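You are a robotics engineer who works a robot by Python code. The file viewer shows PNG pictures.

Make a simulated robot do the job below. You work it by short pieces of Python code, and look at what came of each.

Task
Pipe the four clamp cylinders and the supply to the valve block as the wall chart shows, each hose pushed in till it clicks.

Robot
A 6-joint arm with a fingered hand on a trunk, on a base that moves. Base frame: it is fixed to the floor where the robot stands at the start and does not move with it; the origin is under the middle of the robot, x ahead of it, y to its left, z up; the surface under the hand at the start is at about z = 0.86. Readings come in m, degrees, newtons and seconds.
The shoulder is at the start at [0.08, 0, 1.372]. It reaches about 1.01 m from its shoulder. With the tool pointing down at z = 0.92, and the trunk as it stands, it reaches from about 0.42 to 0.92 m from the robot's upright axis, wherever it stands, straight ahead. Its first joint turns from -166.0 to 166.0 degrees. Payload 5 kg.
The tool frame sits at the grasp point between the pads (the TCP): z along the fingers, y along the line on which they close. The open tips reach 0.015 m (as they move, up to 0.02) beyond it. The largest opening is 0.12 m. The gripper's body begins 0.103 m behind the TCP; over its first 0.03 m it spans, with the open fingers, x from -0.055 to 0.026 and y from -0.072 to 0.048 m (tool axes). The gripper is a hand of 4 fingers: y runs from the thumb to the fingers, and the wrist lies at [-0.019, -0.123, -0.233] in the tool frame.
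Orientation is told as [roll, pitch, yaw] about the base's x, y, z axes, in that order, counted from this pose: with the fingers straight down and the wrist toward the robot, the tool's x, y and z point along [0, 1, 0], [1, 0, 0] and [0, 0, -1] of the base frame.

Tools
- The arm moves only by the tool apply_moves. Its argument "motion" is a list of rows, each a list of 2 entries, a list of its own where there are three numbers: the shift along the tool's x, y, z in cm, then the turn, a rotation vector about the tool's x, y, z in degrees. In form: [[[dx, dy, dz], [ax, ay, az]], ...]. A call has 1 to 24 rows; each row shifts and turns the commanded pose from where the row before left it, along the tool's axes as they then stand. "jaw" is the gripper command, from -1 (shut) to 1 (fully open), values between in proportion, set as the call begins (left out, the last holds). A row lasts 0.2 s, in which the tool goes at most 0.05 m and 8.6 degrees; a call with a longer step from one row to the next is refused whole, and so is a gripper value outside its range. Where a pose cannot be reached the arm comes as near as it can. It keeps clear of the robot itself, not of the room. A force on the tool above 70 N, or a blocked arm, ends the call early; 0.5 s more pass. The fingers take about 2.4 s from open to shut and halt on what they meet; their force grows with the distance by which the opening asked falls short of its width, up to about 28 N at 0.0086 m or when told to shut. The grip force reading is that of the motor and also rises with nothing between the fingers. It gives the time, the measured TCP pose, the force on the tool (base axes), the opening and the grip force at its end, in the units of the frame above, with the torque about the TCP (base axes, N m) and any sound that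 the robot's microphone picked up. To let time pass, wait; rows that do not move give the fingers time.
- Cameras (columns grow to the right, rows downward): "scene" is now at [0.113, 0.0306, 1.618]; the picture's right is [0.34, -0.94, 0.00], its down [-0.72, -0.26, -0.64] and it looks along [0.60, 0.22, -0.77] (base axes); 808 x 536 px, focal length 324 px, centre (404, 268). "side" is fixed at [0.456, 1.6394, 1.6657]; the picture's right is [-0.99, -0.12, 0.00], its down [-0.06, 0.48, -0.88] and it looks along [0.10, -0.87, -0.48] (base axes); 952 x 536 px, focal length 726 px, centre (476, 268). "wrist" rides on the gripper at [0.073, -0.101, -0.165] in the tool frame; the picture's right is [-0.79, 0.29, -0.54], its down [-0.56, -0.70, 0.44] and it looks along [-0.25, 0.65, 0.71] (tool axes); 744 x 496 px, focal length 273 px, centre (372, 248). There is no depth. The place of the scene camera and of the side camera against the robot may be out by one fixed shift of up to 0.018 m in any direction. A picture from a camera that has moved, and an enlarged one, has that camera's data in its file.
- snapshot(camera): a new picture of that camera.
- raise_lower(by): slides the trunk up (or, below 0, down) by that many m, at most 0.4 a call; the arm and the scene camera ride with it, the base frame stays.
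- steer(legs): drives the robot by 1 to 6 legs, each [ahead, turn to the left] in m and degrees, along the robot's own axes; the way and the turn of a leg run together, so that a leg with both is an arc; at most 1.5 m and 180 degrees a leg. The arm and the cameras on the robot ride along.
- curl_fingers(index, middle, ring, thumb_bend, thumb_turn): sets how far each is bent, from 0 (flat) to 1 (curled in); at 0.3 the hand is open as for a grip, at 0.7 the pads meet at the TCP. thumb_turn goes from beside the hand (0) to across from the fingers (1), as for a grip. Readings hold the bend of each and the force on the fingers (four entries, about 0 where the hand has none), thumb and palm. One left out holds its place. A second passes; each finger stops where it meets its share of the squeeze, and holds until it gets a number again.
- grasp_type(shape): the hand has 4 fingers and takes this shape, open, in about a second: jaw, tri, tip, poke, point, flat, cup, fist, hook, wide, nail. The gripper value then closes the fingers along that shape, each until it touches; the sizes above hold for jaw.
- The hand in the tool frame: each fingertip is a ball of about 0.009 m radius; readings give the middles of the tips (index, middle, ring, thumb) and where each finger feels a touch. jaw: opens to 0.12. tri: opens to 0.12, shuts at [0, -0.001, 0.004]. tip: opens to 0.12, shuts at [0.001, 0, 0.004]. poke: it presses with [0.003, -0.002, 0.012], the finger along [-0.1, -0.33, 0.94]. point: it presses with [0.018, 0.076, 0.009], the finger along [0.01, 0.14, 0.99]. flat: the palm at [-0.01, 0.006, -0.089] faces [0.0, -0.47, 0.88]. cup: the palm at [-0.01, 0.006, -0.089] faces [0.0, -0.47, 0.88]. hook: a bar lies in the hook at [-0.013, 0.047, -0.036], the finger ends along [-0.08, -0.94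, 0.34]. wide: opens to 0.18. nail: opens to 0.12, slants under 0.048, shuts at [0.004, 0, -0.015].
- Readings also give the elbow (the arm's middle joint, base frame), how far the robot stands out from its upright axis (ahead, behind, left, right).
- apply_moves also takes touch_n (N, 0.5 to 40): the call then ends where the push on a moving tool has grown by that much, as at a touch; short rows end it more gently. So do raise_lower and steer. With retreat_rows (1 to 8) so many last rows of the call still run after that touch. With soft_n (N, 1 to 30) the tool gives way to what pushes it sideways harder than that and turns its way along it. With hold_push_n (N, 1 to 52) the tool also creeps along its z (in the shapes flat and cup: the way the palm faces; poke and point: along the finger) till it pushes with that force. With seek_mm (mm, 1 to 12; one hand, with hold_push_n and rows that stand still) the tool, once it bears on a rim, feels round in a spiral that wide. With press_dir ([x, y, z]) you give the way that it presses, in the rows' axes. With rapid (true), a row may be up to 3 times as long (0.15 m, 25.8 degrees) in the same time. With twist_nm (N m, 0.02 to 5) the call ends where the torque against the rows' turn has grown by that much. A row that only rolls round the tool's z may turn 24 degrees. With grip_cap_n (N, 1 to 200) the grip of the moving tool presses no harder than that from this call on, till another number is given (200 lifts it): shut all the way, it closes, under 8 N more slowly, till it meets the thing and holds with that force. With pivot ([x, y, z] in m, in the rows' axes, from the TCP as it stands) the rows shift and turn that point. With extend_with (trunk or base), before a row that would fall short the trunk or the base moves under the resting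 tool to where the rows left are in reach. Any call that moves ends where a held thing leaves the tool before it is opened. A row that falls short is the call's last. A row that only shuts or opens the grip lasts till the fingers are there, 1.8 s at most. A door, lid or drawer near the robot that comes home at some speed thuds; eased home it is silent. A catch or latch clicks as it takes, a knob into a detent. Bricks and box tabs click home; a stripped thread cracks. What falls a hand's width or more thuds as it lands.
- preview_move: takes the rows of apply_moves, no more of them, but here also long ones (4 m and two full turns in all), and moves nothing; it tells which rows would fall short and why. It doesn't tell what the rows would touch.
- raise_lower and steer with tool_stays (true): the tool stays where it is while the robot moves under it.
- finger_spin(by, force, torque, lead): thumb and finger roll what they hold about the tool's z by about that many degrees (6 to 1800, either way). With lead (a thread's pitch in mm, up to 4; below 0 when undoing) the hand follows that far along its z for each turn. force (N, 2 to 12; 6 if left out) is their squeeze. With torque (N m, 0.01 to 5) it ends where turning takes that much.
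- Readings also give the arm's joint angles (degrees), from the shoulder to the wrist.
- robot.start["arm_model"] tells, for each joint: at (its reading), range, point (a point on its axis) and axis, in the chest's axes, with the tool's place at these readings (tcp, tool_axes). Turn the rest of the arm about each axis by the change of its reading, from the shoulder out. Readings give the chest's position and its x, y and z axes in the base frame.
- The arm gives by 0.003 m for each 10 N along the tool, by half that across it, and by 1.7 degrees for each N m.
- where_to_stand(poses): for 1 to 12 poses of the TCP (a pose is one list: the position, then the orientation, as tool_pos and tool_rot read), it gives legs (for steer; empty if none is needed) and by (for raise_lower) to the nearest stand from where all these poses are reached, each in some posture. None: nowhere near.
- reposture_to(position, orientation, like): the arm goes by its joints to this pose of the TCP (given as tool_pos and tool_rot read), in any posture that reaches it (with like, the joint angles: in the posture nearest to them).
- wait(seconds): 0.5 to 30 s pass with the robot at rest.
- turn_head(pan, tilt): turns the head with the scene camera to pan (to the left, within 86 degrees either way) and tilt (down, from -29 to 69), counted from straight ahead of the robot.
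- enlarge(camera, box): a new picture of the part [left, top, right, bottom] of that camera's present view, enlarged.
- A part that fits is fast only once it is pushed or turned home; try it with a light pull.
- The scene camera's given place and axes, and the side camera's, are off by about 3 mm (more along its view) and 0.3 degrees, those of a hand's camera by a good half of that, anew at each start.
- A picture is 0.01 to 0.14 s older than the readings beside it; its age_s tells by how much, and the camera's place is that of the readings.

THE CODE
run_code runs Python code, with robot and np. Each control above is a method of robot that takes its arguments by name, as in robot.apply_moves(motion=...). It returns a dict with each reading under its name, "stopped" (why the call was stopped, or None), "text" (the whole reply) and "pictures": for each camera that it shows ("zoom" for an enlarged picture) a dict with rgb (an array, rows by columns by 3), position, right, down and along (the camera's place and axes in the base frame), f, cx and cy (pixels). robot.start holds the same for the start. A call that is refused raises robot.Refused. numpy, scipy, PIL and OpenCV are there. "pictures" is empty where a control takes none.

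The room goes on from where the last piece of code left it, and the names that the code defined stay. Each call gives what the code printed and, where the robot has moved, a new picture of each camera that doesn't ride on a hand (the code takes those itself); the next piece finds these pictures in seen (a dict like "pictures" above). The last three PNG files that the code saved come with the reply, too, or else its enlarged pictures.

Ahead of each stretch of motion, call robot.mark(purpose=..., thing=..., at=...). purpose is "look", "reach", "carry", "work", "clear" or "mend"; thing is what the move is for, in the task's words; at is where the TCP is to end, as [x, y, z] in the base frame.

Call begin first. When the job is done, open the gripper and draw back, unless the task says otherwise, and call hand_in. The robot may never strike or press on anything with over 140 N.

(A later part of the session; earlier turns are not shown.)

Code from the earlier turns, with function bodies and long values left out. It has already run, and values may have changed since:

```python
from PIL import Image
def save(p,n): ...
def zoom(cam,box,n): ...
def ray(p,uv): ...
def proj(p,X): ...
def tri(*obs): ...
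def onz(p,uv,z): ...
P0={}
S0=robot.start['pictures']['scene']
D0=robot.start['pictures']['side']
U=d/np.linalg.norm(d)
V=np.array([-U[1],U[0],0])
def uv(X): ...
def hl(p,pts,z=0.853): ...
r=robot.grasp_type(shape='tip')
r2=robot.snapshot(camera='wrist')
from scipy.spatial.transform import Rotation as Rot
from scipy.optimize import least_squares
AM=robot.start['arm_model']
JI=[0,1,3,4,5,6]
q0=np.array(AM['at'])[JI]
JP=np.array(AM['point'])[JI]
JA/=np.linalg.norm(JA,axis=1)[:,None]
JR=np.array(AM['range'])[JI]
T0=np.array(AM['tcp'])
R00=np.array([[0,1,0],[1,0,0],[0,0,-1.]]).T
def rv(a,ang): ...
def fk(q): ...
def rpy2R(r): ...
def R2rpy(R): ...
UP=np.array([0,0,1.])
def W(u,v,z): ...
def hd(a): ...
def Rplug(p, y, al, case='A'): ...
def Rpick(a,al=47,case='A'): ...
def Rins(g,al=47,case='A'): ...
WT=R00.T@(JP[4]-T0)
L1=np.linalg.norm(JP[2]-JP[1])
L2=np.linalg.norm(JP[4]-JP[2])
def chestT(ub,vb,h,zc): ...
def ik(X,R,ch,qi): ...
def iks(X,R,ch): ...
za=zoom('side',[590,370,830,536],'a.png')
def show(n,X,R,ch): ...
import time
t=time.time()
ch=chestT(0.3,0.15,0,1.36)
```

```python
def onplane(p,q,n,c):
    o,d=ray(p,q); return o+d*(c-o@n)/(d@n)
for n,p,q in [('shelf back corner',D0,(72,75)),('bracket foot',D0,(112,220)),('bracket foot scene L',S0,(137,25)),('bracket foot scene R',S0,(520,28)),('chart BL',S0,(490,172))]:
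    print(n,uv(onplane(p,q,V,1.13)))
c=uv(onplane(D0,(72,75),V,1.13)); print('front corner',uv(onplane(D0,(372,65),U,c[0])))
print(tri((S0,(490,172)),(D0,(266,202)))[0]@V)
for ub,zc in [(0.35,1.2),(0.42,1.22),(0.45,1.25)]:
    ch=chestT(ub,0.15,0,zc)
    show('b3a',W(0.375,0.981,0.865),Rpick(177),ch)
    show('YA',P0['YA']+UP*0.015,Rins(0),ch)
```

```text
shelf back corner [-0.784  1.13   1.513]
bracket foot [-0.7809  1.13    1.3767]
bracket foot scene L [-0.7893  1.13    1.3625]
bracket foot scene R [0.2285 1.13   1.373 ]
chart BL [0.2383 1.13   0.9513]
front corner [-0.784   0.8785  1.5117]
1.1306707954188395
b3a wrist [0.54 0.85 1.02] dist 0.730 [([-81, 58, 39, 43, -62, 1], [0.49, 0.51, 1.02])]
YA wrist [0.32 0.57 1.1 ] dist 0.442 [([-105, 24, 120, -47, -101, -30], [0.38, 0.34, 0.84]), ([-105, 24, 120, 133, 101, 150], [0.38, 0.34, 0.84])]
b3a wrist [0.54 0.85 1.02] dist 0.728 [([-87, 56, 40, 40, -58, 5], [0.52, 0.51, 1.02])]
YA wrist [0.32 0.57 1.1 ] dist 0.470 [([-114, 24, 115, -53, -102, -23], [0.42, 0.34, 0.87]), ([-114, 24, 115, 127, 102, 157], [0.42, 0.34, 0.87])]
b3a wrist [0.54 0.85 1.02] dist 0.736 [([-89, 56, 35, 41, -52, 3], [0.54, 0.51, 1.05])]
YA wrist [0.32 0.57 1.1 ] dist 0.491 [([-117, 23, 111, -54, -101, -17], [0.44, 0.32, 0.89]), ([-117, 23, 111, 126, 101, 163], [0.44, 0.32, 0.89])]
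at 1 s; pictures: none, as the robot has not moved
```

```python
from scipy.spatial.transform import Slerp,RotationSpline
from scipy.interpolate import PchipInterpolator
ST={'r':r}
def upd(r,quiet=False):
    ST['r']=r
    if not quiet:
        X,R=pose(); b=base()
        snd=[l for l in r['text'].split('\n') if any(s in l.lower() for s in('sound','click','heard','stopp','short','thud','seek','left the'))]
        print('t %.1f'%r['time_s'],'uv',uv(X),'F',r['ft_force'],'T',r['wrist_torque'],'open',r['opening'],'grip',r['gripper_force'],'ff',r['finger forces'],'q',r['joint angles'],'base',b.round(3),'STOP:',r['stopped'],snd)
    return r
def pose(): r=ST['r']; return np.array(r['tool_pos'],float),rpy2R(r['tool_rot'])
HU=np.degrees(np.arctan2(U[1],U[0]))
def base():
    r=ST['r']; x,y,h=r['robot x, y, heading']; return np.array([uv([x,y,0])[0],uv([x,y,0])[1],h-HU,r['chest position'][2]])
def chest(): r=ST['r']; return np.array(r['chest position'],float),np.array(r['chest axes'],float).T
def qnow(): return np.array(ST['r']['joint angles'])[JI]
def mark(p,t,X): robot.mark(purpose=p,thing=t,at=[round(float(a),4) for a in X])
b=base(); print(b)
h=np.radians(b[2]); Rr=(0.145-b[1])/(1-np.cos(h)); l2=0.42-b[0]-Rr*np.sin(h)
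mark('reach','blue hose',W(0.86,0.71,1.124))
upd(robot.steer(legs=[[float(Rr*h),float(-b[2])],[float(l2),0]]))
upd(robot.turn_head(pan=86,tilt=48)); print(ST['r']['text'])
```

```text
[-0.0029 -0.0005 73.9306  1.3722]
t 6.9 uv [0.8582 0.7079 1.1242] F [0.6, -0.1, -0.6] T [0.0, -0.03, 0.01] open 0.1159 grip 0.0 ff [0.0, 0.0, 0.0, 0.0, 0.1, 0.0] q [-66.2, 49.1, 0.0, 88.0, -37.3, -114.9, 43.3] base [0.418 0.142 0.331 1.372] STOP: None []
t 8.7 uv [0.8579 0.708  1.1254] F [-0.1, -0.3, -0.7] T [0.01, -0.02, 0.03] open 0.1159 grip 0.0 ff [0.0, 0.1, 0.1, 0.0, 0.1, 0.1] q [-66.2, 49.1, 0.0, 88.0, -37.4, -114.9, 43.3] base [0.418 0.142 0.331 1.374] STOP: None []
time_s: 8.7
tool_pos: [0.9189, -0.6268, 1.1254]
tool_rot: [0.0, 0.0, -73.6]
ft_force: [-0.1, -0.3, -0.7]
wrist_torque: [0.01, -0.02, 0.03]
opening: 0.1159
gripper_force: 0.0
shape: tip
bend: [0.32, 0.93, 0.95, 0.3, 0.97]
finger forces: [0.0, 0.1, 0.1, 0.0, 0.1, 0.1]
fingertips: [[-0.0007, 0.0639, 0.0048], [-0.012, -0.0042, -0.055], [-0.0333, -0.0076, -0.0643], [0.0, -0.0702, 0.0018]]
joint angles: [-66.2, 49.1, 0.0, 88.0, -37.4, -114.9, 43.3]
elbow: [0.6077, -0.4815, 1.1335]
trunk travel left (down, up): [-0.651, 0.189]
robot x, y, heading: [0.253, -0.3617, -73.5]
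stands out: [0.518, 0.296, 0.653, 0.338]
chest position: [0.2549, -0.3613, 1.3741]
chest axes: [[0.2819, -0.9594, 0.0], [0.9594, 0.2819, -0.0002], [0.0002, 0.0001, 1.0]]
head pan, tilt: [86.0, 47.9]
at 9 s; pictures: scene, side
```

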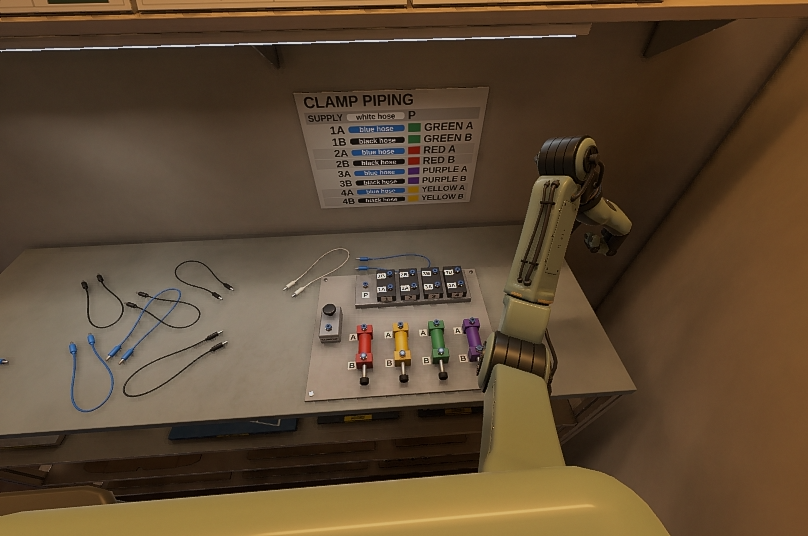

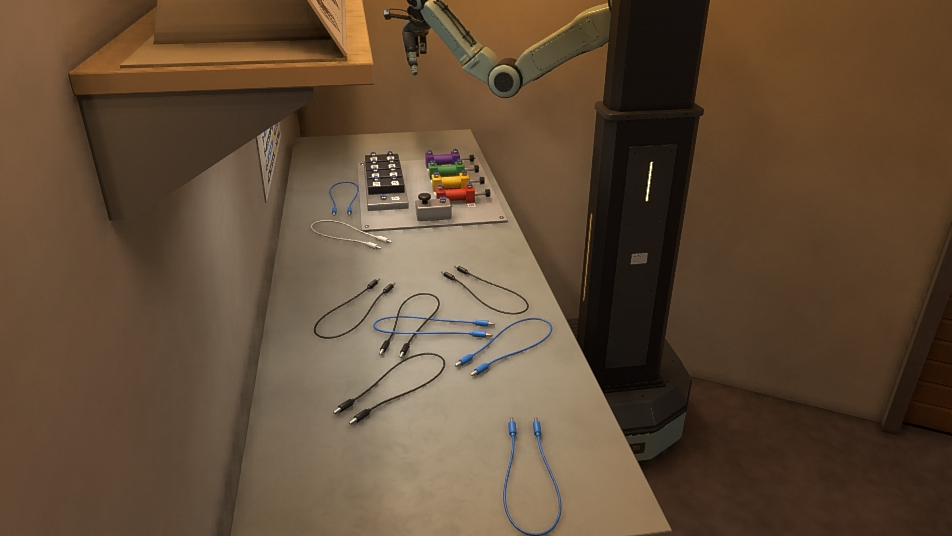

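```python
import cv2
from PIL import ImageDraw
SZ={'scene':(808,536),'side':(952,536),'wrist':(744,496)}
def snap(c): return robot.snapshot(camera=c)['pictures'][c]
def zat(cam,X,mag=6,n=None,p=None):
    p=p or snap(cam); c=proj(p,X); w,h=SZ[cam]; bw,bh=w/mag,h/mag
    l=min(max(c[0]-bw/2,0),w-bw); t=min(max(c[1]-bh/2,0),h-bh)
    z=robot.enlarge(camera=cam,box=[int(round(l)),int(round(t)),int(round(l+bw)),int(round(t+bh))])['pictures']['zoom']
    if n: save(z,n)
    return z
def draw(p,pts,n,gain=1.0):
    im=Image.fromarray(np.clip(np.asarray(p['rgb'])*gain,0,255).astype(np.uint8)); d=ImageDraw.Draw(im)
    for X in pts:
        x,y=proj(p,X); d.line([x-4,y,x+4,y],fill=(255,0,0)); d.line([x,y-4,x,y+4],fill=(255,0,0))
    im.save(n)
s1=zat('scene',W(0.51,0.87,0.9),6); draw(s1,P0.values(),'a.png',1.3)
s2=zat('scene',W(0.47,0.66,0.9),4.5); draw(s2,P0.values(),'b.png',1.3)
w1=snap('wrist'); draw(w1,P0.values(),'c.png',1.3)
print({k:v for k,v in s1.items() if k!='rgb'},uv(s1['position']))
```

```text
{'position': array([ 0.3528, -0.3703,  1.6218]), 'right': array([ 0.2141, -0.9768,  0.    ]), 'down': array([-0.725 , -0.1589, -0.6702]), 'along': array([ 0.6546,  0.1435, -0.7422]), 'f': 1942.2, 'cx': 377.1, 'cy': 247.1, 'age_s': 0.043} [0.4539 0.2357 1.6218]
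at 9 s; pictures: a.png, b.png, c.png
```

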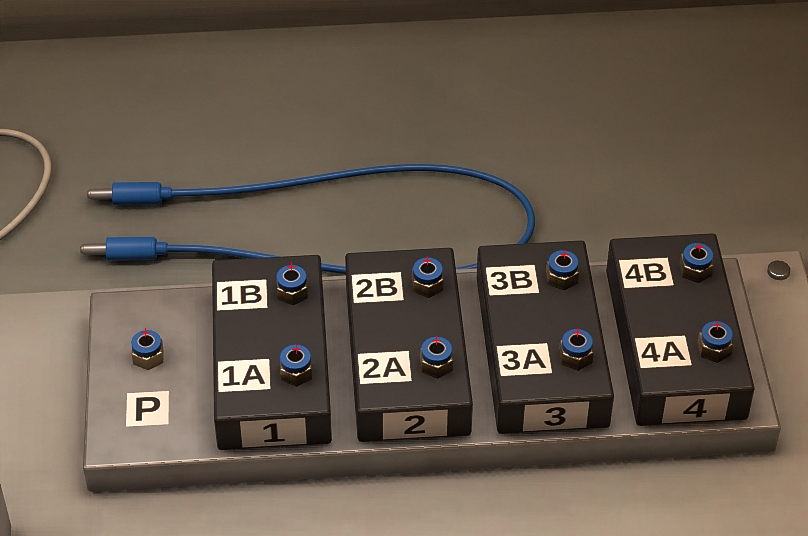

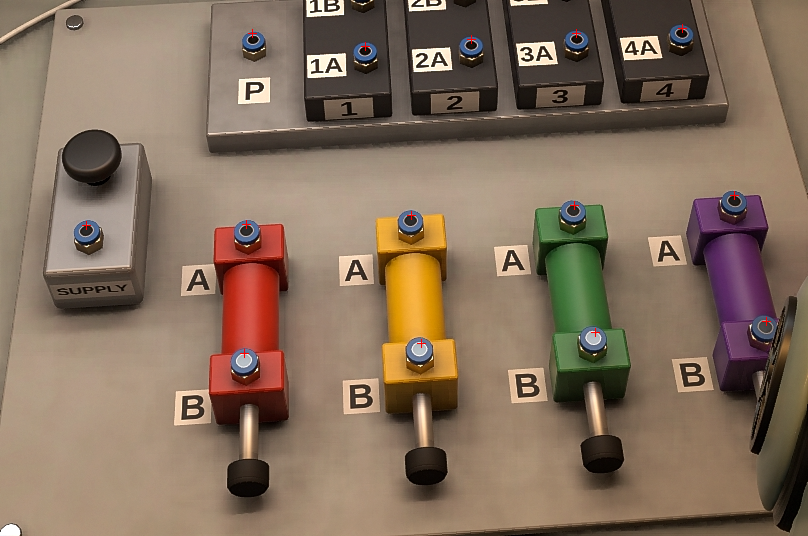

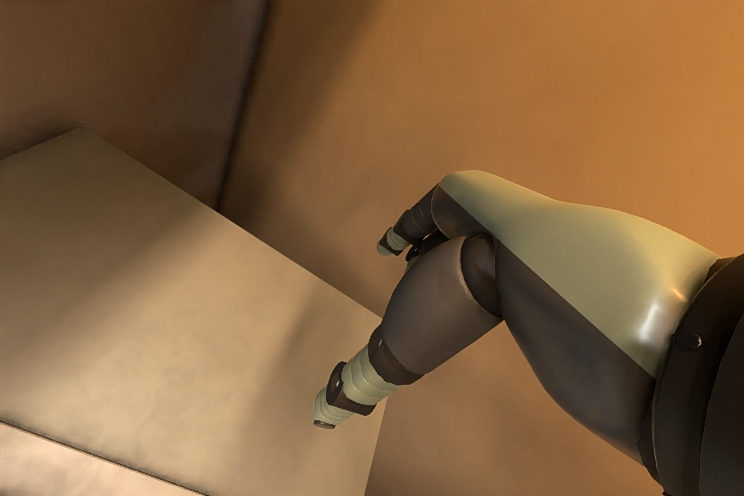

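```python
def path(wps,step=0.035,ang=6.5,start=None,ease=True):
    X0,R0=start or pose(); Xs=[X0]+[np.array(w[0],float) for w in wps]; Rs=[R0]
    for w in wps: Rs.append(w[1] if w[1] is not None else Rs[-1])
    s=[0]
    for i in range(1,len(Xs)):
        s.append(s[-1]+max(np.linalg.norm(Xs[i]-Xs[i-1])/step,np.degrees(Rot.from_matrix(Rs[i-1].T@Rs[i]).magnitude())/ang,1e-3))
    s=np.array(s); fx=PchipInterpolator(s,np.array(Xs)); fr=Slerp(s,Rot.from_matrix(np.array(Rs)))
    n=max(int(np.ceil(s[-1])),1)
    while True:
        wt=np.ones(n+(2 if ease and n>2 else 0))
        if len(wt)>n: wt[0]=wt[-1]=0.35; wt[1]=wt[-2]=0.75
        t=np.clip(np.cumsum(wt)/wt.sum()*s[-1],0,s[-1]); P=[(X0,R0)]+[(fx(a),fr(a).as_matrix()) for a in t]
        rows=[[(P[i][1].T@(P[i+1][0]-P[i][0])*100).round(4).tolist(),Rot.from_matrix(P[i][1].T@P[i+1][1]).as_rotvec(degrees=True).round(4).tolist()] for i in range(len(P)-1)]
        if max(np.linalg.norm(a[0]) for a in rows)<4.9 and max(np.linalg.norm(a[1]) for a in rows)<8.5: return rows,P
        n+=1
def check(P,ch=None,q=None,pr=True):
    ch=ch or chest(); q=qnow() if q is None else q; Q=[];E=[];EL=[]
    for X,R in P:
        q,e,el=ik(X,R,ch,q);Q.append(q);E.append(e);EL.append(uv(el))
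    Q=np.array(Q)
    if pr: print('rows',len(P)-1,'maxerr %.4f'%max(E),'maxstep',np.abs(np.diff(Q,axis=0)).max(0).round(),'qmin',Q.min(0).round(),'qmax',Q.max(0).round(),'end',Q[-1].round(),'elbow min z %.2f'%min(e[2] for e in EL),'end elbow',EL[-1].round(2))
    return max(E),Q
def go(wps,step=0.035,ang=6.5,jaw=None,dry=False,chk=True,quiet=False,**kw):
    rows,P=path(wps,step,ang)
    if chk:
        e,Q=check(P,pr=not quiet)
        if e>0.004 and not dry: raise RuntimeError('path not reachable %.4f'%e)
    if dry: return P
    k=int(np.ceil(len(rows)/24)); m=int(np.ceil(len(rows)/k))
    for i in range(0,len(rows),m):
        a=dict(kw)
        if jaw is not None and i==0: a['jaw']=float(jaw)
        r=robot.apply_moves(motion=rows[i:i+m],**a); upd(r,quiet or (i+m<len(rows) and not r['stopped']))
        if r['stopped']: break
    return r
def JAW(w): return -1+2*w/0.12
A=onz(s1,(113,194),0.856);B=onz(s1,(161,192),0.856);print(uv(A),uv(B),uv(onz(s1,(88,194),0.856)))
tgt=W(0.375,0.981,0.865); Rp=Rpick(178)
P=go([(tgt+UP*0.21,Rp)],dry=True)
P=go([(W(0.62,0.82,1.11),Slerp([0,1],Rot.from_matrix([pose()[1],Rp]))(0.55).as_matrix()),(tgt+UP*0.21,Rp)],dry=True)
```

```text
[0.3588 0.9741 0.856 ] [0.3849 0.9739 0.856 ] [0.3452 0.975  0.856 ]
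rows 18 maxerr 0.0000 maxstep [2. 3. 9. 6. 5. 6.] qmin [ -86.   44.   43.  -37. -115.    8.] qmax [-66.  59.  94.  39. -63.  43.] end [-86.  59.  43.  39. -63.   8.] elbow min z 1.11 end elbow [0.52 0.51 1.2 ]
rows 19 maxerr 0.0030 maxstep [1. 4. 9. 5. 6. 6.] qmin [ -86.   42.   43.  -37. -115.    8.] qmax [-66.  59.  99.  39. -63.  43.] end [-86.  59.  43.  39. -63.   8.] elbow min z 1.10 end elbow [0.52 0.51 1.2 ]
at 9 s; pictures: none, as the robot has not moved
```

```python
tgt=W(0.368,0.977,0.865)
mark('reach','blue hose',tgt+UP*0.06)
go([(tgt+UP*0.21,Rp)],step=0.042,ang=7.5,jaw=JAW(0.028))
w2=snap('wrist')
upd(robot.raise_lower(by=-0.15)); print(ST['r']['fingertips'])
w3=snap('wrist'); draw(w3,P0.values(),'a.png',1.3)
X,R=pose()
w4=zat('wrist',X-UP*0.03,2.5,'b.png')
d1=zat('side',X+U*0.05,4,'c.png')
```

```text
rows 16 maxerr 0.0000 maxstep [2. 3. 9. 6. 6. 7.] qmin [ -87.   44.   46.  -37. -115.    9.] qmax [-66.  58.  95.  38. -64.  43.] end [-87.  58.  46.  38. -64.   9.] elbow min z 1.11 end elbow [0.52 0.51 1.19]
t 12.4 uv [0.3667 0.9765 1.075 ] F [0.8, -0.7, 0.2] T [-0.02, -0.02, 0.0] open 0.0256 grip 0.1 ff [0.1, 0.0, 0.1, 0.0, 0.0, 0.1] q [-86.6, 57.6, 0.0, 46.3, 38.0, -64.5, 9.7] base [0.418 0.142 0.331 1.374] STOP: None []
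t 14.6 uv [0.3693 0.9754 0.9238] F [-0.5, -0.6, 0.9] T [0.0, -0.02, 0.0] open 0.0256 grip 0.0 ff [0.0, 0.1, 0.0, 0.0, 0.1, 0.0] q [-86.6, 57.6, 0.0, 46.7, 37.9, -64.7, 9.9] base [0.418 0.142 0.331 1.221] STOP: None []
[[0.0005, 0.0233, 0.0054], [-0.0101, -0.0046, -0.056], [-0.0333, -0.0076, -0.0643], [0.0005, -0.0239, 0.0041]]
at 15 s; pictures: scene, side, a.png, b.png, c.png
```

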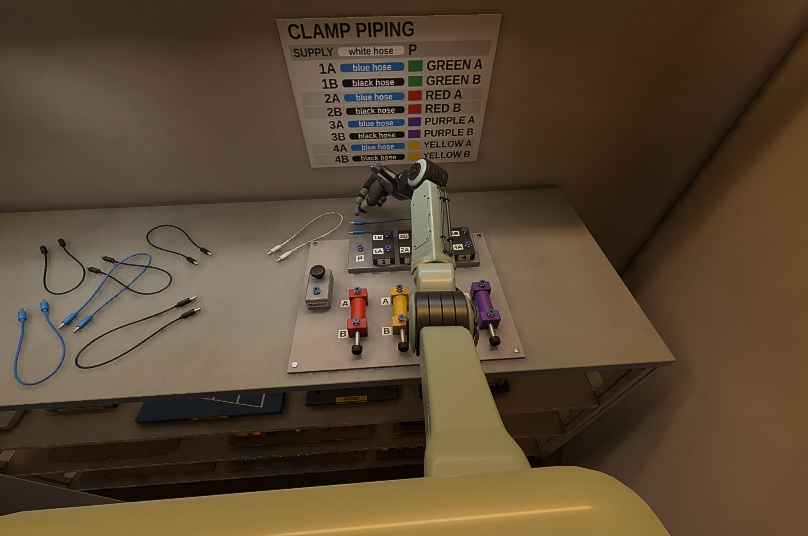

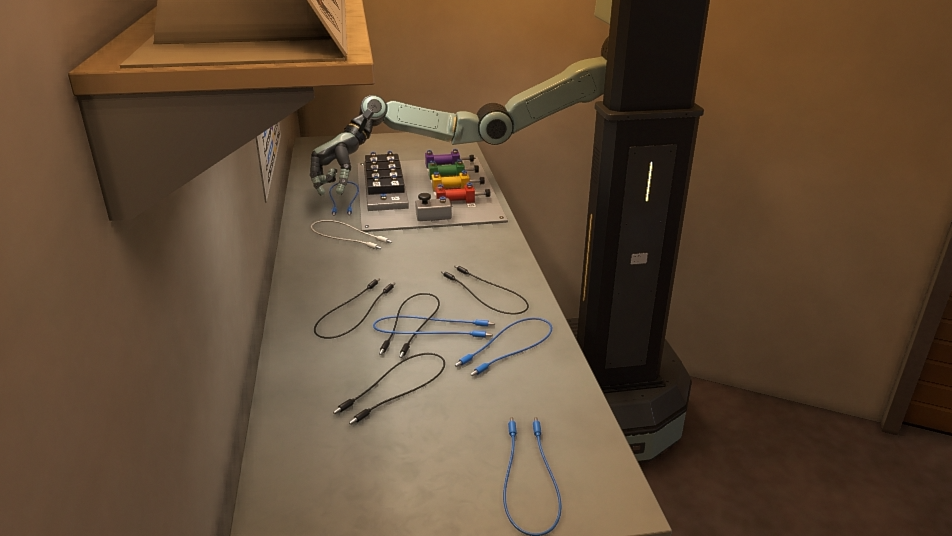

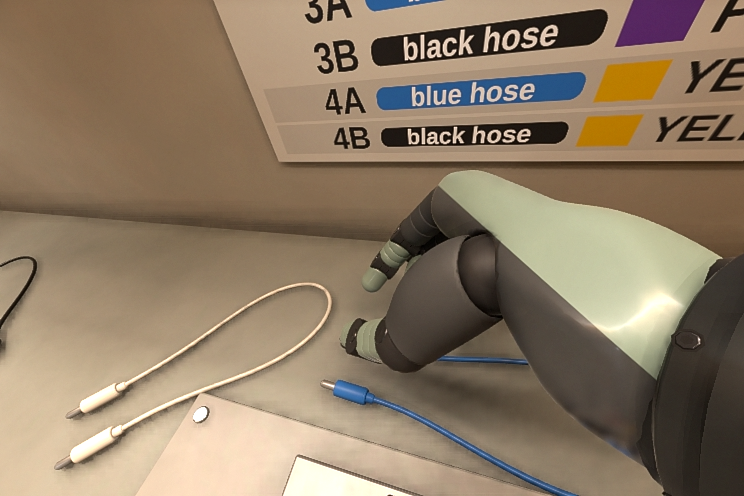

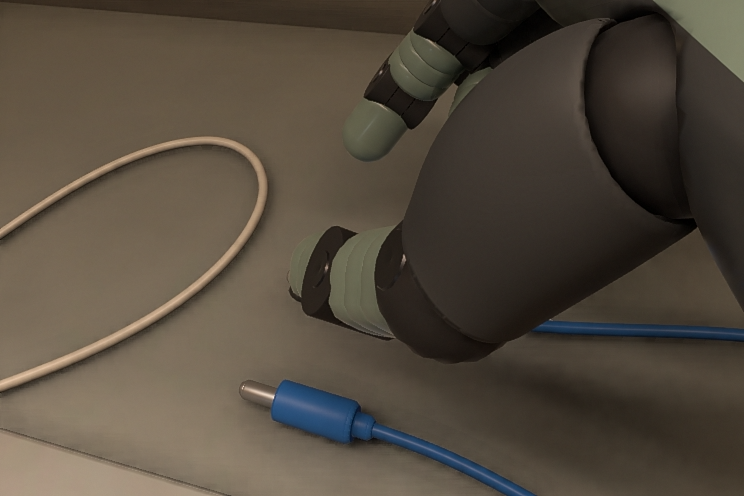

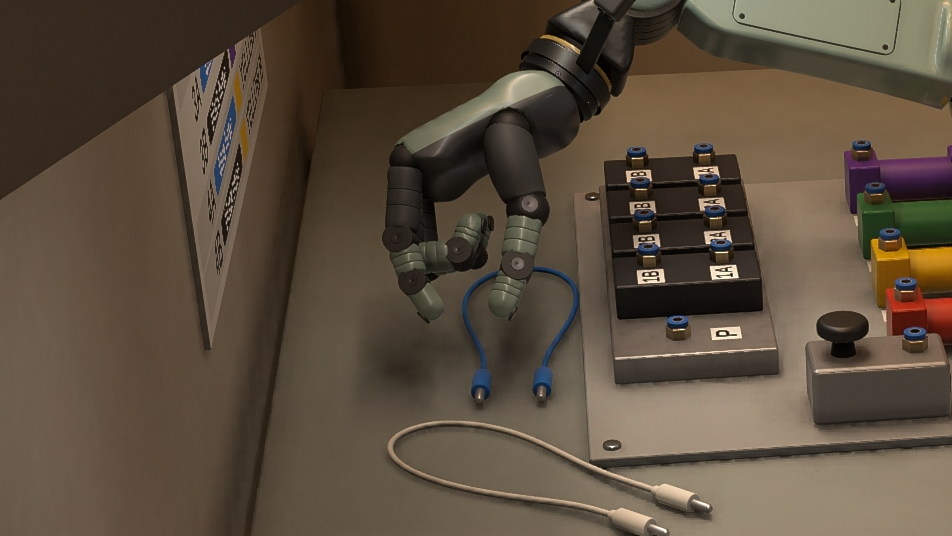

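```python
def tips():
    X,R=pose(); f=np.array(ST['r']['fingertips']); return X+R@f[0],X+R@f[3]
ti,tt=tips(); print(uv(ti),uv(tt))
s3=zat('scene',X-UP*0.02,6); draw(s3,[ti,tt],'a.png',1.4)
d3=zat('side',X-UP*0.03,6); draw(d3,[ti,tt],'b.png',1.4)
draw(w2,P0.values(),'c.png',1.0)
print(proj(s3,[ti,tt]),proj(d3,[ti,tt]),proj(w4,[ti,tt]))
```

```text
[0.3661 0.9989 0.9201] [0.3653 0.9517 0.9212]
[[395.4327 208.884 ]
 [389.8059 269.1181]] [[415.6431 219.25  ]
 [523.548  210.988 ]] [[369.8526 140.6394]
 [323.5602 272.8298]]
at 15 s; pictures: a.png, b.png, c.png
```

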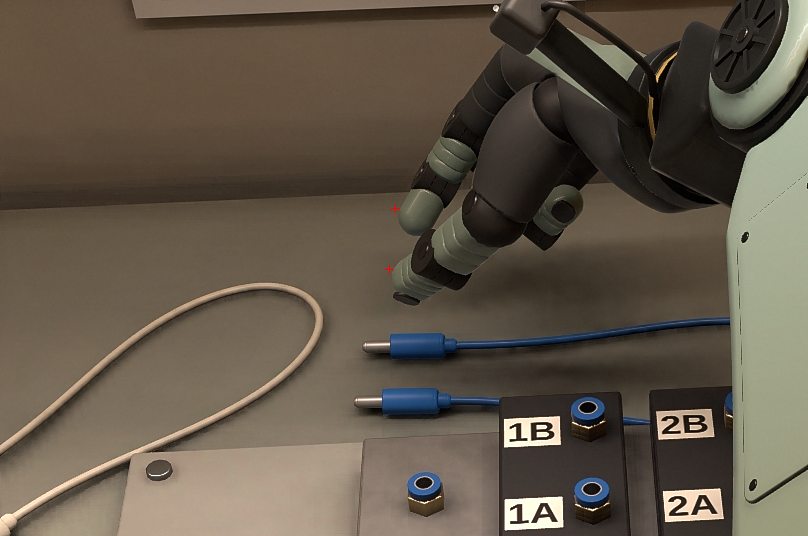

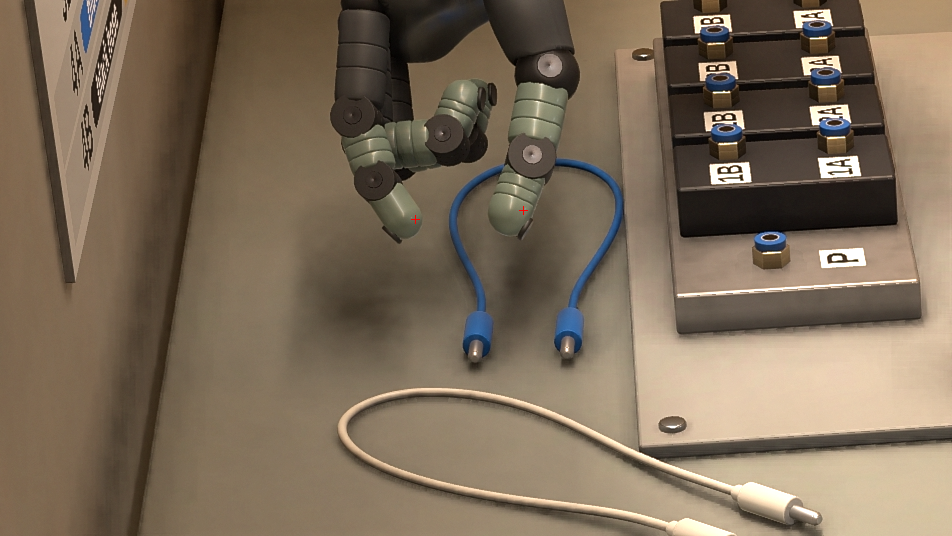

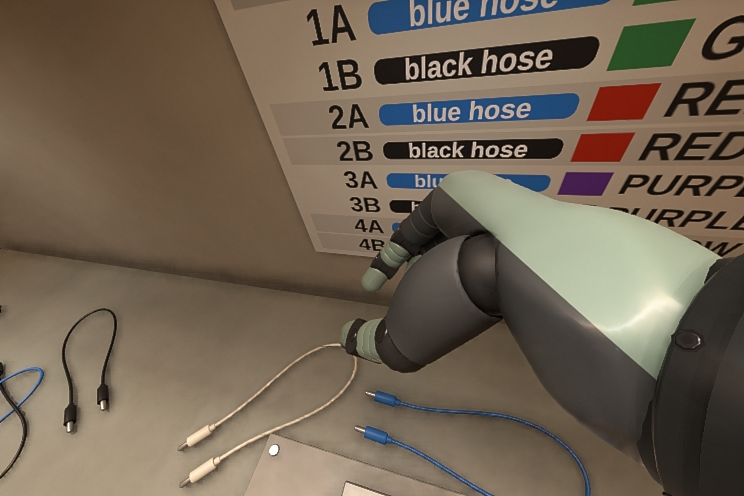

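```python
a,e=tri((s3,(414,219)),(d3,(404,219))); print(uv(ti-a),e)
b_,e=tri((s3,(409,277)),(d3,(509,215))); print(uv(tt-b_),e)
# near plug: stem/sleeve junction, sleeve back
n1,e=tri((s3,(384,402)),(d3,(568,342))); print('near sleeve front',uv(n1),e)
f1,e=tri((s3,(391,346)),(d3,(476,345))); print('far sleeve front',uv(f1),e)
print('wrist', [uv(onz(w4,(277,399),z)) for z in (0.85,0.855,0.86)])
x,e=tri((w4,(277,399)),(w2,(365.5,432))); print(uv(x),e)
x,e=tri((w3,(201,414)),(w2,(274,450))); print('screw',uv(x),e)
x2,e=tri((s3,(159,470)),(d3,(672,424))); print('screw',uv(x2),e)
print(uv(tri((s3,(425,483)),(d3,(770,238)))[0]),uv(P0['P']))
```

```text
[-0.0086 -0.0039  0.0057] [2.8, 2.8]
[-0.0083 -0.0055  0.0068] [2.0, 2.0]
near sleeve front [0.3566 0.9357 0.8582] [2.4, 2.4]
far sleeve front [0.3585 0.9763 0.8587] [2.6, 2.6]
wrist [array([0.339 , 0.9362, 0.85  ]), array([0.3407, 0.9349, 0.855 ]), array([0.3425, 0.9336, 0.86  ])]
[0.3448 0.9317 0.8668] [0.1, 0.1]
screw [0.2433 0.889  0.8676] [0.1, 0.1]
screw [0.2563 0.8924 0.8613] [2.5, 2.5]
[0.3815 0.8424 0.8923] [0.3816 0.8434 0.8935]
at 15 s; pictures: none, as the robot has not moved
```

```python
SH=W(-0.0095,-0.0043,0.0065)
A=onz(s3,(391,346),0.859);B=onz(s3,(445,345.3),0.859);dd=uv(A-B);print(np.degrees(np.arctan2(dd[1],dd[0])),np.linalg.norm(dd))
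TM=np.array([0.0005,0,0.0048])
Rp=Rpick(178); G=W(0.364,0.972,0.869)
mark('reach','blue hose',G-Rp@TM)
go([(G-Rp@TM+UP*0.03,Rp),(G-Rp@TM+UP*0.009,Rp)],step=0.018)
go([(G-Rp@TM-UP*0.005,Rp)],step=0.002,touch_n=2.0,chk=False)
ti,tt=tips(); print(uv(ti),uv(tt))
X,R=pose()
zat('wrist',X,4,'a.png');zat('side',X,6,'b.png');zat('scene',X,6,'c.png')
```

```text
177.3519162398803 0.026298876504453082
rows 5 maxerr 0.0000 maxstep [0. 1. 1. 1. 1. 1.] qmin [-87.  56.  43.  38. -65.   6.] qmax [-87.  58.  47.  40. -60.  10.] end [-87.  56.  43.  40. -60.   6.] elbow min z 1.02 end elbow [0.52 0.5  1.02]
t 16.2 uv [0.3671 0.9714 0.8802] F [-1.0, -0.2, -0.3] T [0.05, -0.05, -0.02] open 0.0256 grip 0.0 ff [0.0, 0.0, 0.1, 0.0, 0.0, 0.1] q [-86.7, 55.7, 0.0, 43.2, 39.6, -60.5, 6.2] base [0.418 0.142 0.331 1.221] STOP: None []
t 17.9 uv [0.3682 0.9747 0.8756] F [-0.2, 0.4, 0.3] T [-0.01, 0.0, 0.02] open 0.029 grip 0.1 ff [0.0, 0.0, 0.0, 0.1, 0.6, 0.1] q [-86.7, 55.7, 0.0, 42.2, 40.2, -59.4, 5.1] base [0.418 0.142 0.331 1.221] STOP: stopped in row 6: the force on the tool changed by as much as was asked; the commanded pose now lies on the row's line, as far along as the tool got ["stopped in row 6: the force on the tool changed by as much as was asked; the commanded pose now lies on the row's line, as far along as the tool got"]
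[0.365  0.9982 0.8721] [0.365  0.9506 0.8734]
at 18 s; pictures: scene, side, a.png, b.png, c.png
```

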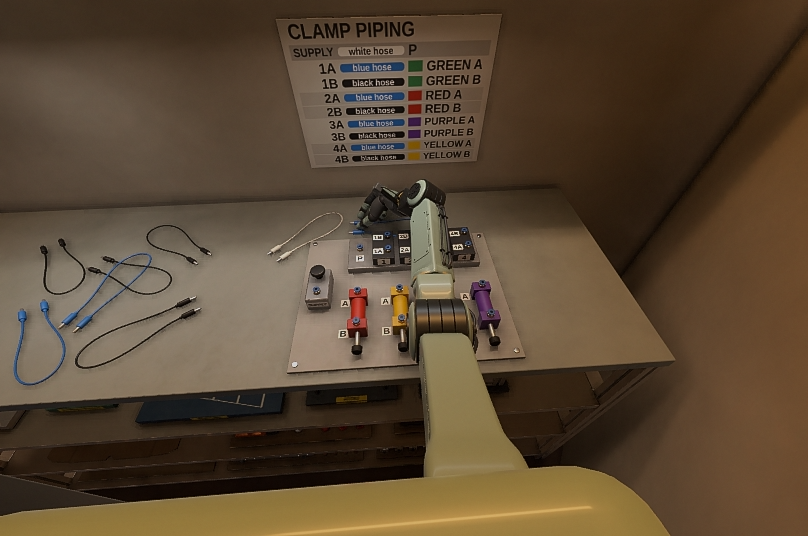

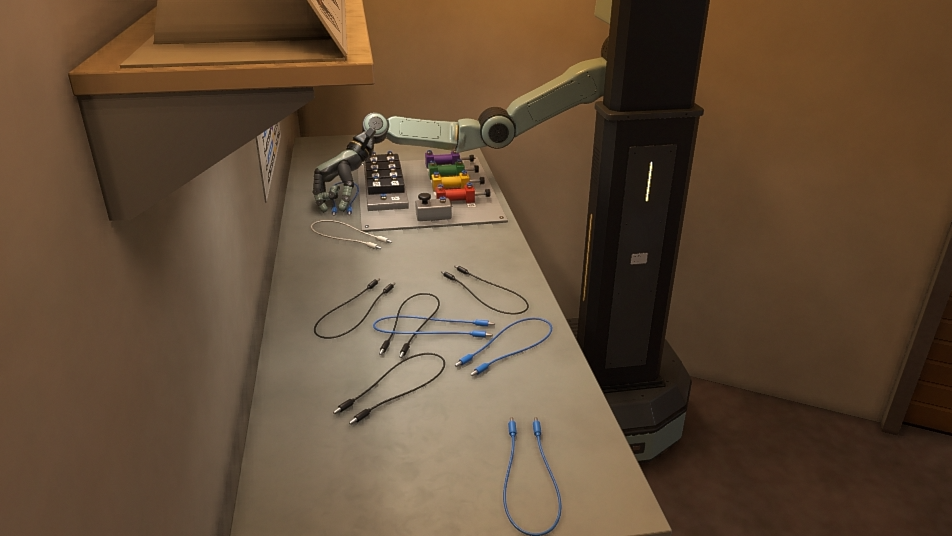

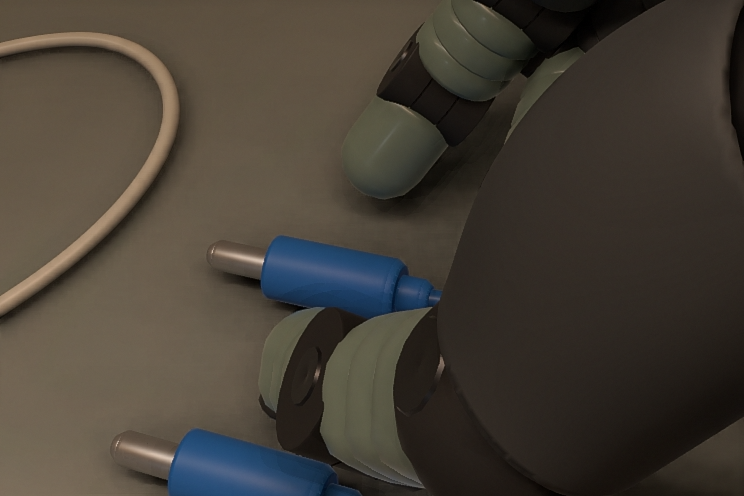

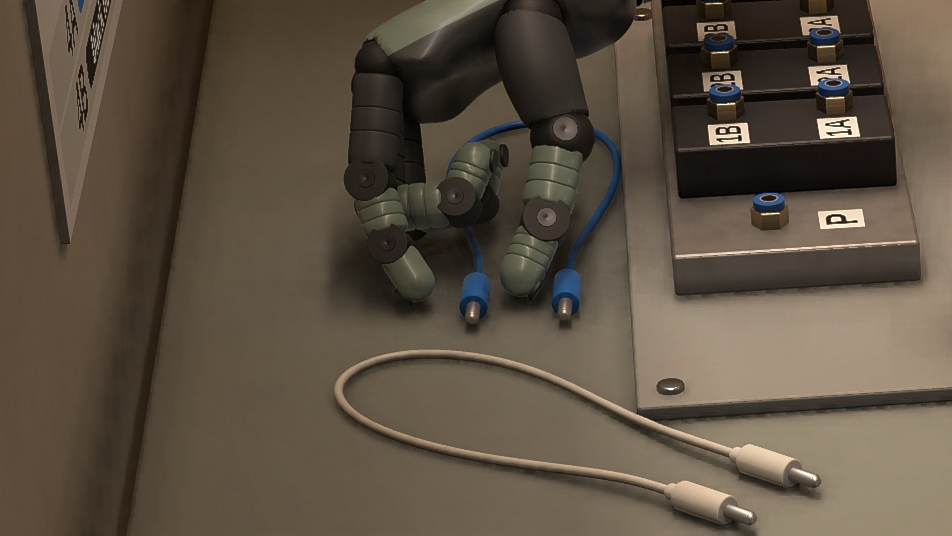

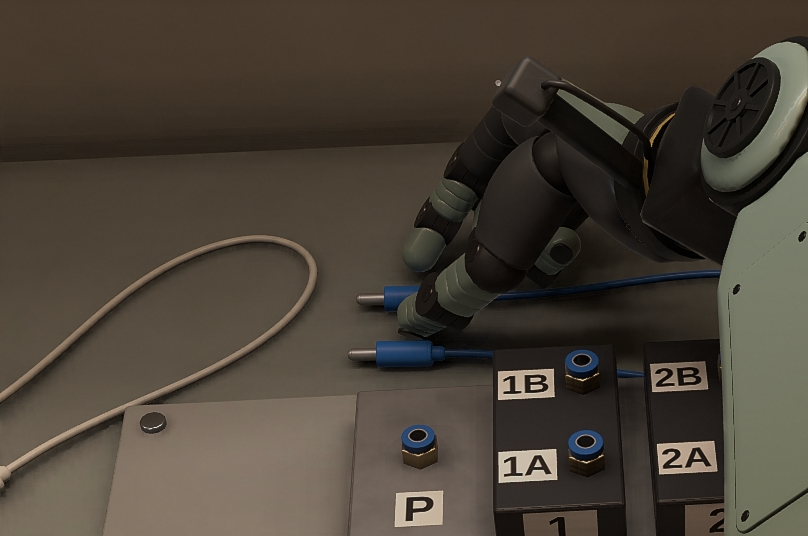

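```python
print(ST['r']['text'])
w5=zat('wrist',X,4)
for z in (0.864,0.866,0.868): print(z,uv(onz(w5,(268,267),z)),uv(onz(w5,(398,289),z)))
print(proj(w5,tips()))
print(uv(tri((w4,(277,399)),(w5,(180,464)))[0]))
```

```text
time_s: 17.9
tool_pos: [1.0387, -0.0822, 0.8756]
tool_rot: [42.9, -0.3, 14.0]
ft_force: [-0.2, 0.4, 0.3]
wrist_torque: [-0.01, 0.0, 0.02]
opening: 0.029
gripper_force: 0.1
shape: tip
bend: [0.6, 0.93, 0.95, 0.6, 1.0]
finger forces: [0.0, 0.0, 0.0, 0.1, 0.6, 0.1]
fingertips: [[0.0005, 0.0233, 0.0054], [-0.0101, -0.0046, -0.056], [-0.0333, -0.0076, -0.0643], [0.0003, -0.0242, 0.0031]]
touch: [-, -, -, [-0.0071, -0.0261, 0.0144]]
joint angles: [-86.7, 55.7, 0.0, 42.2, 40.2, -59.4, 5.1]
elbow: [0.6275, -0.3585, 1.0255]
joints allow a turn about the tool's z of: [50.0, -20.0]
trunk travel left (down, up): [-0.501, 0.339]
robot x, y, heading: [0.253, -0.3617, -73.5]
stands out: [0.296, 0.296, 0.883, 0.338]
chest position: [0.2545, -0.3612, 1.221]
chest axes: [[0.2819, -0.9594, 0.0], [0.9594, 0.2819, -0.0001], [0.0001, 0.0, 1.0]]
head pan, tilt: [86.0, 47.9]
stopped in row 6: the force on the tool changed by as much as was asked; the commanded pose now lies on the row's line, as far along as the tool got
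0.864 [0.3451 0.9738 0.864 ] [0.372  0.9735 0.864 ]
0.866 [0.3459 0.9727 0.866 ] [0.3726 0.9724 0.866 ]
0.868 [0.3468 0.9715 0.868 ] [0.3731 0.9712 0.868 ]
[[389.8679 157.0657]
 [319.2475 367.9117]]
[0.347  0.9301 0.8731]
at 18 s; pictures: 052_zoom.png
```

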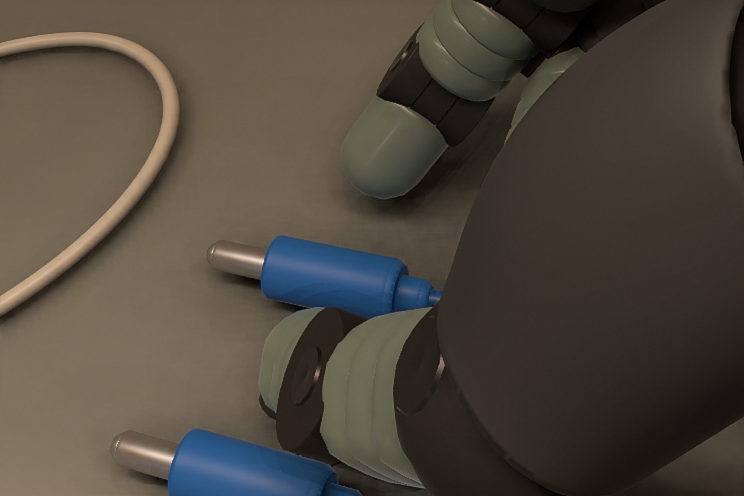

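```python
def rel(dX,n=1,still=0,dR=None,quiet=False,**kw):
    X,R=pose(); a=(R.T@np.array(dX,float)*100/n).round(4).tolist()
    t=[0,0,0] if dR is None else (R.T@np.array(dR,float)/n).round(4).tolist()
    rows=[[a,t]]*n+[[[0,0,0],[0,0,0]]]*still
    return upd(robot.apply_moves(motion=rows,**kw),quiet)
def hand():
    r=ST['r']; print('tips',r['fingertips'][0],r['fingertips'][3],'touch',r.get('touch'),'bend',r['bend'])
rel(W(-0.002,-0.001,0.0005),1)
rel([0,0,0],1,jaw=-1.0,grip_cap_n=12); hand()
X,R=pose()
zat('wrist',X,4,'a.png');zat('side',X,6,'b.png');zat('scene',X,6,'c.png')
```

```text
t 18.6 uv [0.365  0.972  0.8755] F [-0.2, -1.1, 2.7] T [0.02, 0.01, 0.02] open 0.0264 grip 0.0 ff [0.0, 0.0, 0.0, 0.1, 1.7, 0.0] q [-86.8, 55.2, 0.0, 43.2, 39.8, -59.8, 5.7] base [0.418 0.142 0.331 1.221] STOP: None []
t 20.3 uv [0.3646 0.9718 0.8778] F [-0.8, 0.0, 5.3] T [0.02, 0.02, 0.02] open 0.0064 grip 5.3 ff [3.3, 0.0, 0.0, 0.0, 4.7, 0.0] q [-86.9, 55.3, 0.0, 43.3, 39.9, -59.8, 5.7] base [0.418 0.142 0.331 1.221] STOP: None []
tips [0.003, 0.0063, 0.0034] [0.0009, -0.0083, 0.002] touch [[-0.0005, 0.0018, 0.0063], None, None, [-0.0017, -0.0032, 0.0066]] bend [0.71, 0.97, 0.98, 0.68, 1.0]
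at 20 s; pictures: scene, side, a.png, b.png, c.png
```

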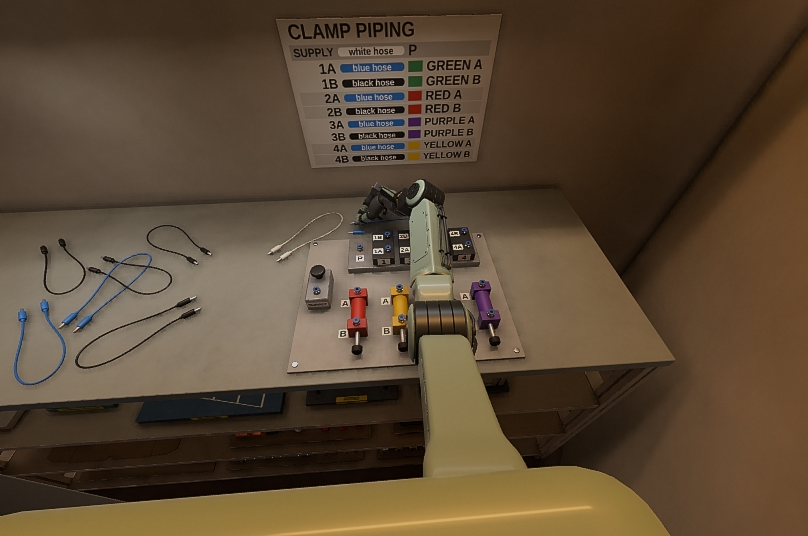

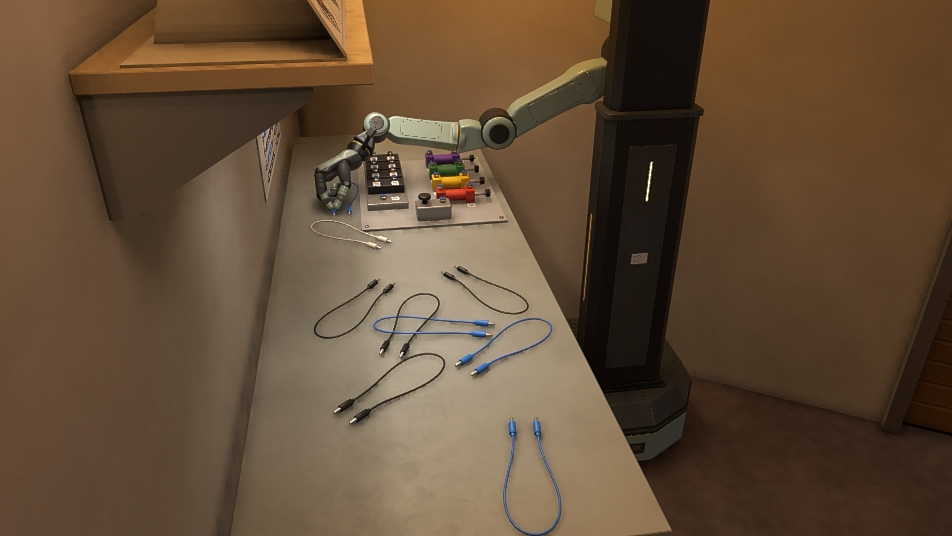

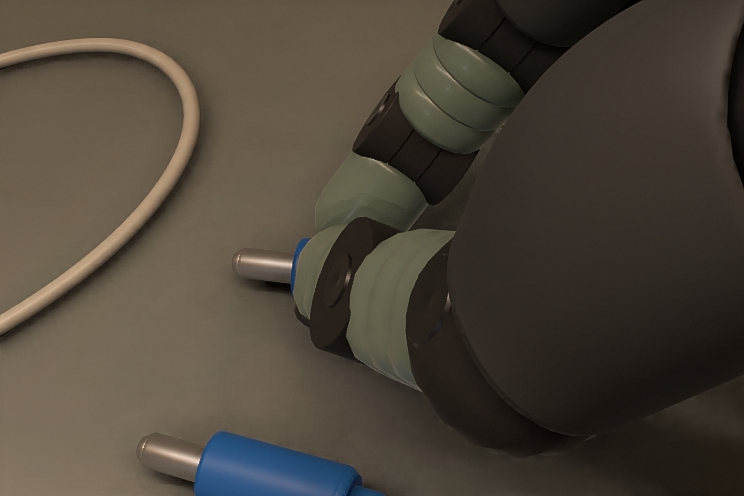

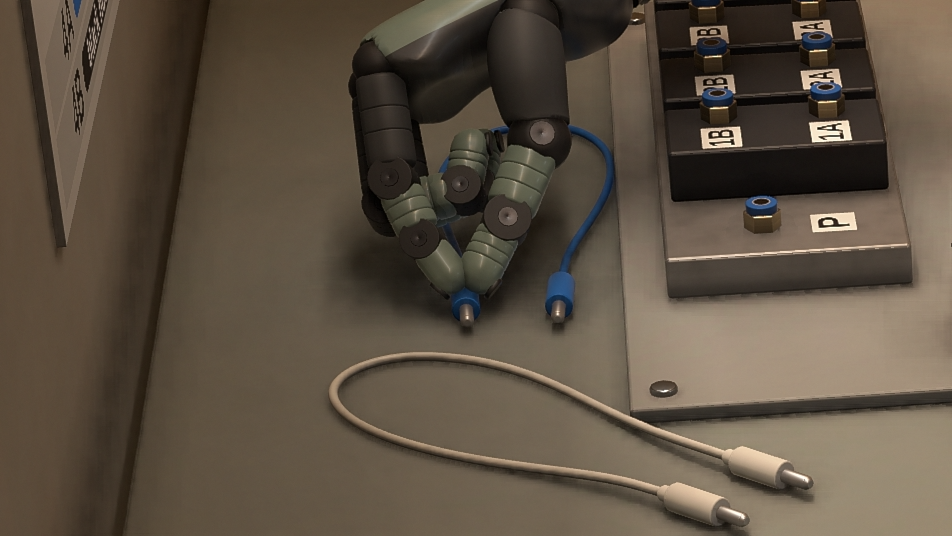

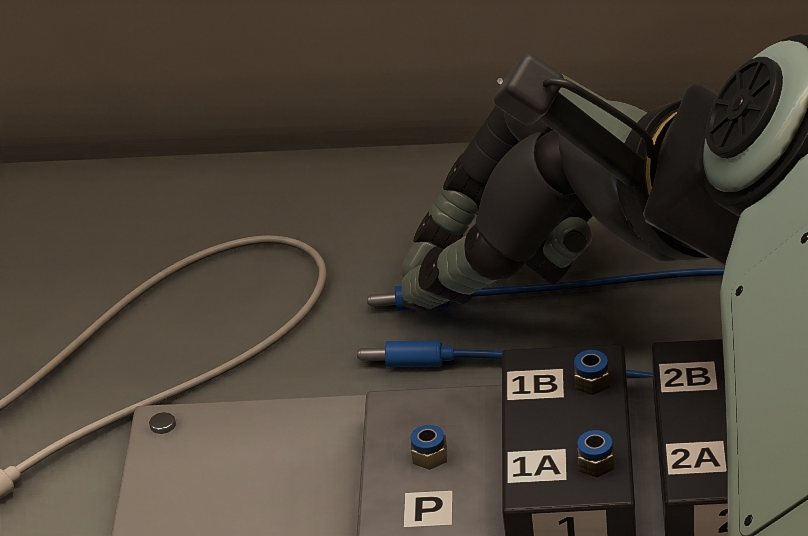

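```python
X,R=pose(); Rp=Rpick(178,55)
mark('mend','blue hose',X+UP*0.04)
go([(X+UP*0.015,R),(X+UP*0.04,Rp)],step=0.015,jaw=JAW(0.02),quiet=True)
upd(robot.grasp_type(shape='nail')); hand()
rel([0,0,0],1,jaw=JAW(0.025)); hand(); print(ST['r']['fingertips'])
X,R=pose()
zat('wrist',X+UP*0.01,4,'a.png');zat('side',X,6,'b.png');zat('scene',X,6,'c.png')
```

```text
t 22.5 uv [0.3653 0.9715 0.9166] F [0.1, 0.2, -0.4] T [0.02, -0.02, 0.0] open 0.1103 grip 0.1 ff [0.0, 0.1, 0.2, 0.0, 0.0, 0.0] q [-88.8, 57.1, 0.0, 50.1, 29.1, -67.1, 11.9] base [0.418 0.142 0.331 1.221] STOP: None []
tips [-0.0006, 0.0653, 0.0038] [0.0001, -0.0691, 0.0017] touch None bend [0.31, 0.93, 0.95, 0.34, 0.98]
t 25.1 uv [0.3653 0.9715 0.9164] F [-0.6, 0.4, -0.1] T [-0.03, 0.01, 0.02] open 0.0239 grip 0.1 ff [0.1, 0.1, 0.0, 0.0, 0.1, 0.1] q [-88.8, 57.1, 0.0, 50.1, 29.1, -67.1, 11.8] base [0.418 0.142 0.331 1.221] STOP: None []
tips [0.0038, 0.0196, -0.0154] [0.0027, -0.0216, -0.017] touch None bend [0.72, 0.93, 0.95, 0.48, 1.0]
[[0.0038, 0.0196, -0.0154], [-0.0117, -0.0035, -0.0564], [-0.0332, -0.0083, -0.065], [0.0027, -0.0216, -0.017]]
at 25 s; pictures: scene, side, a.png, b.png, c.png
```

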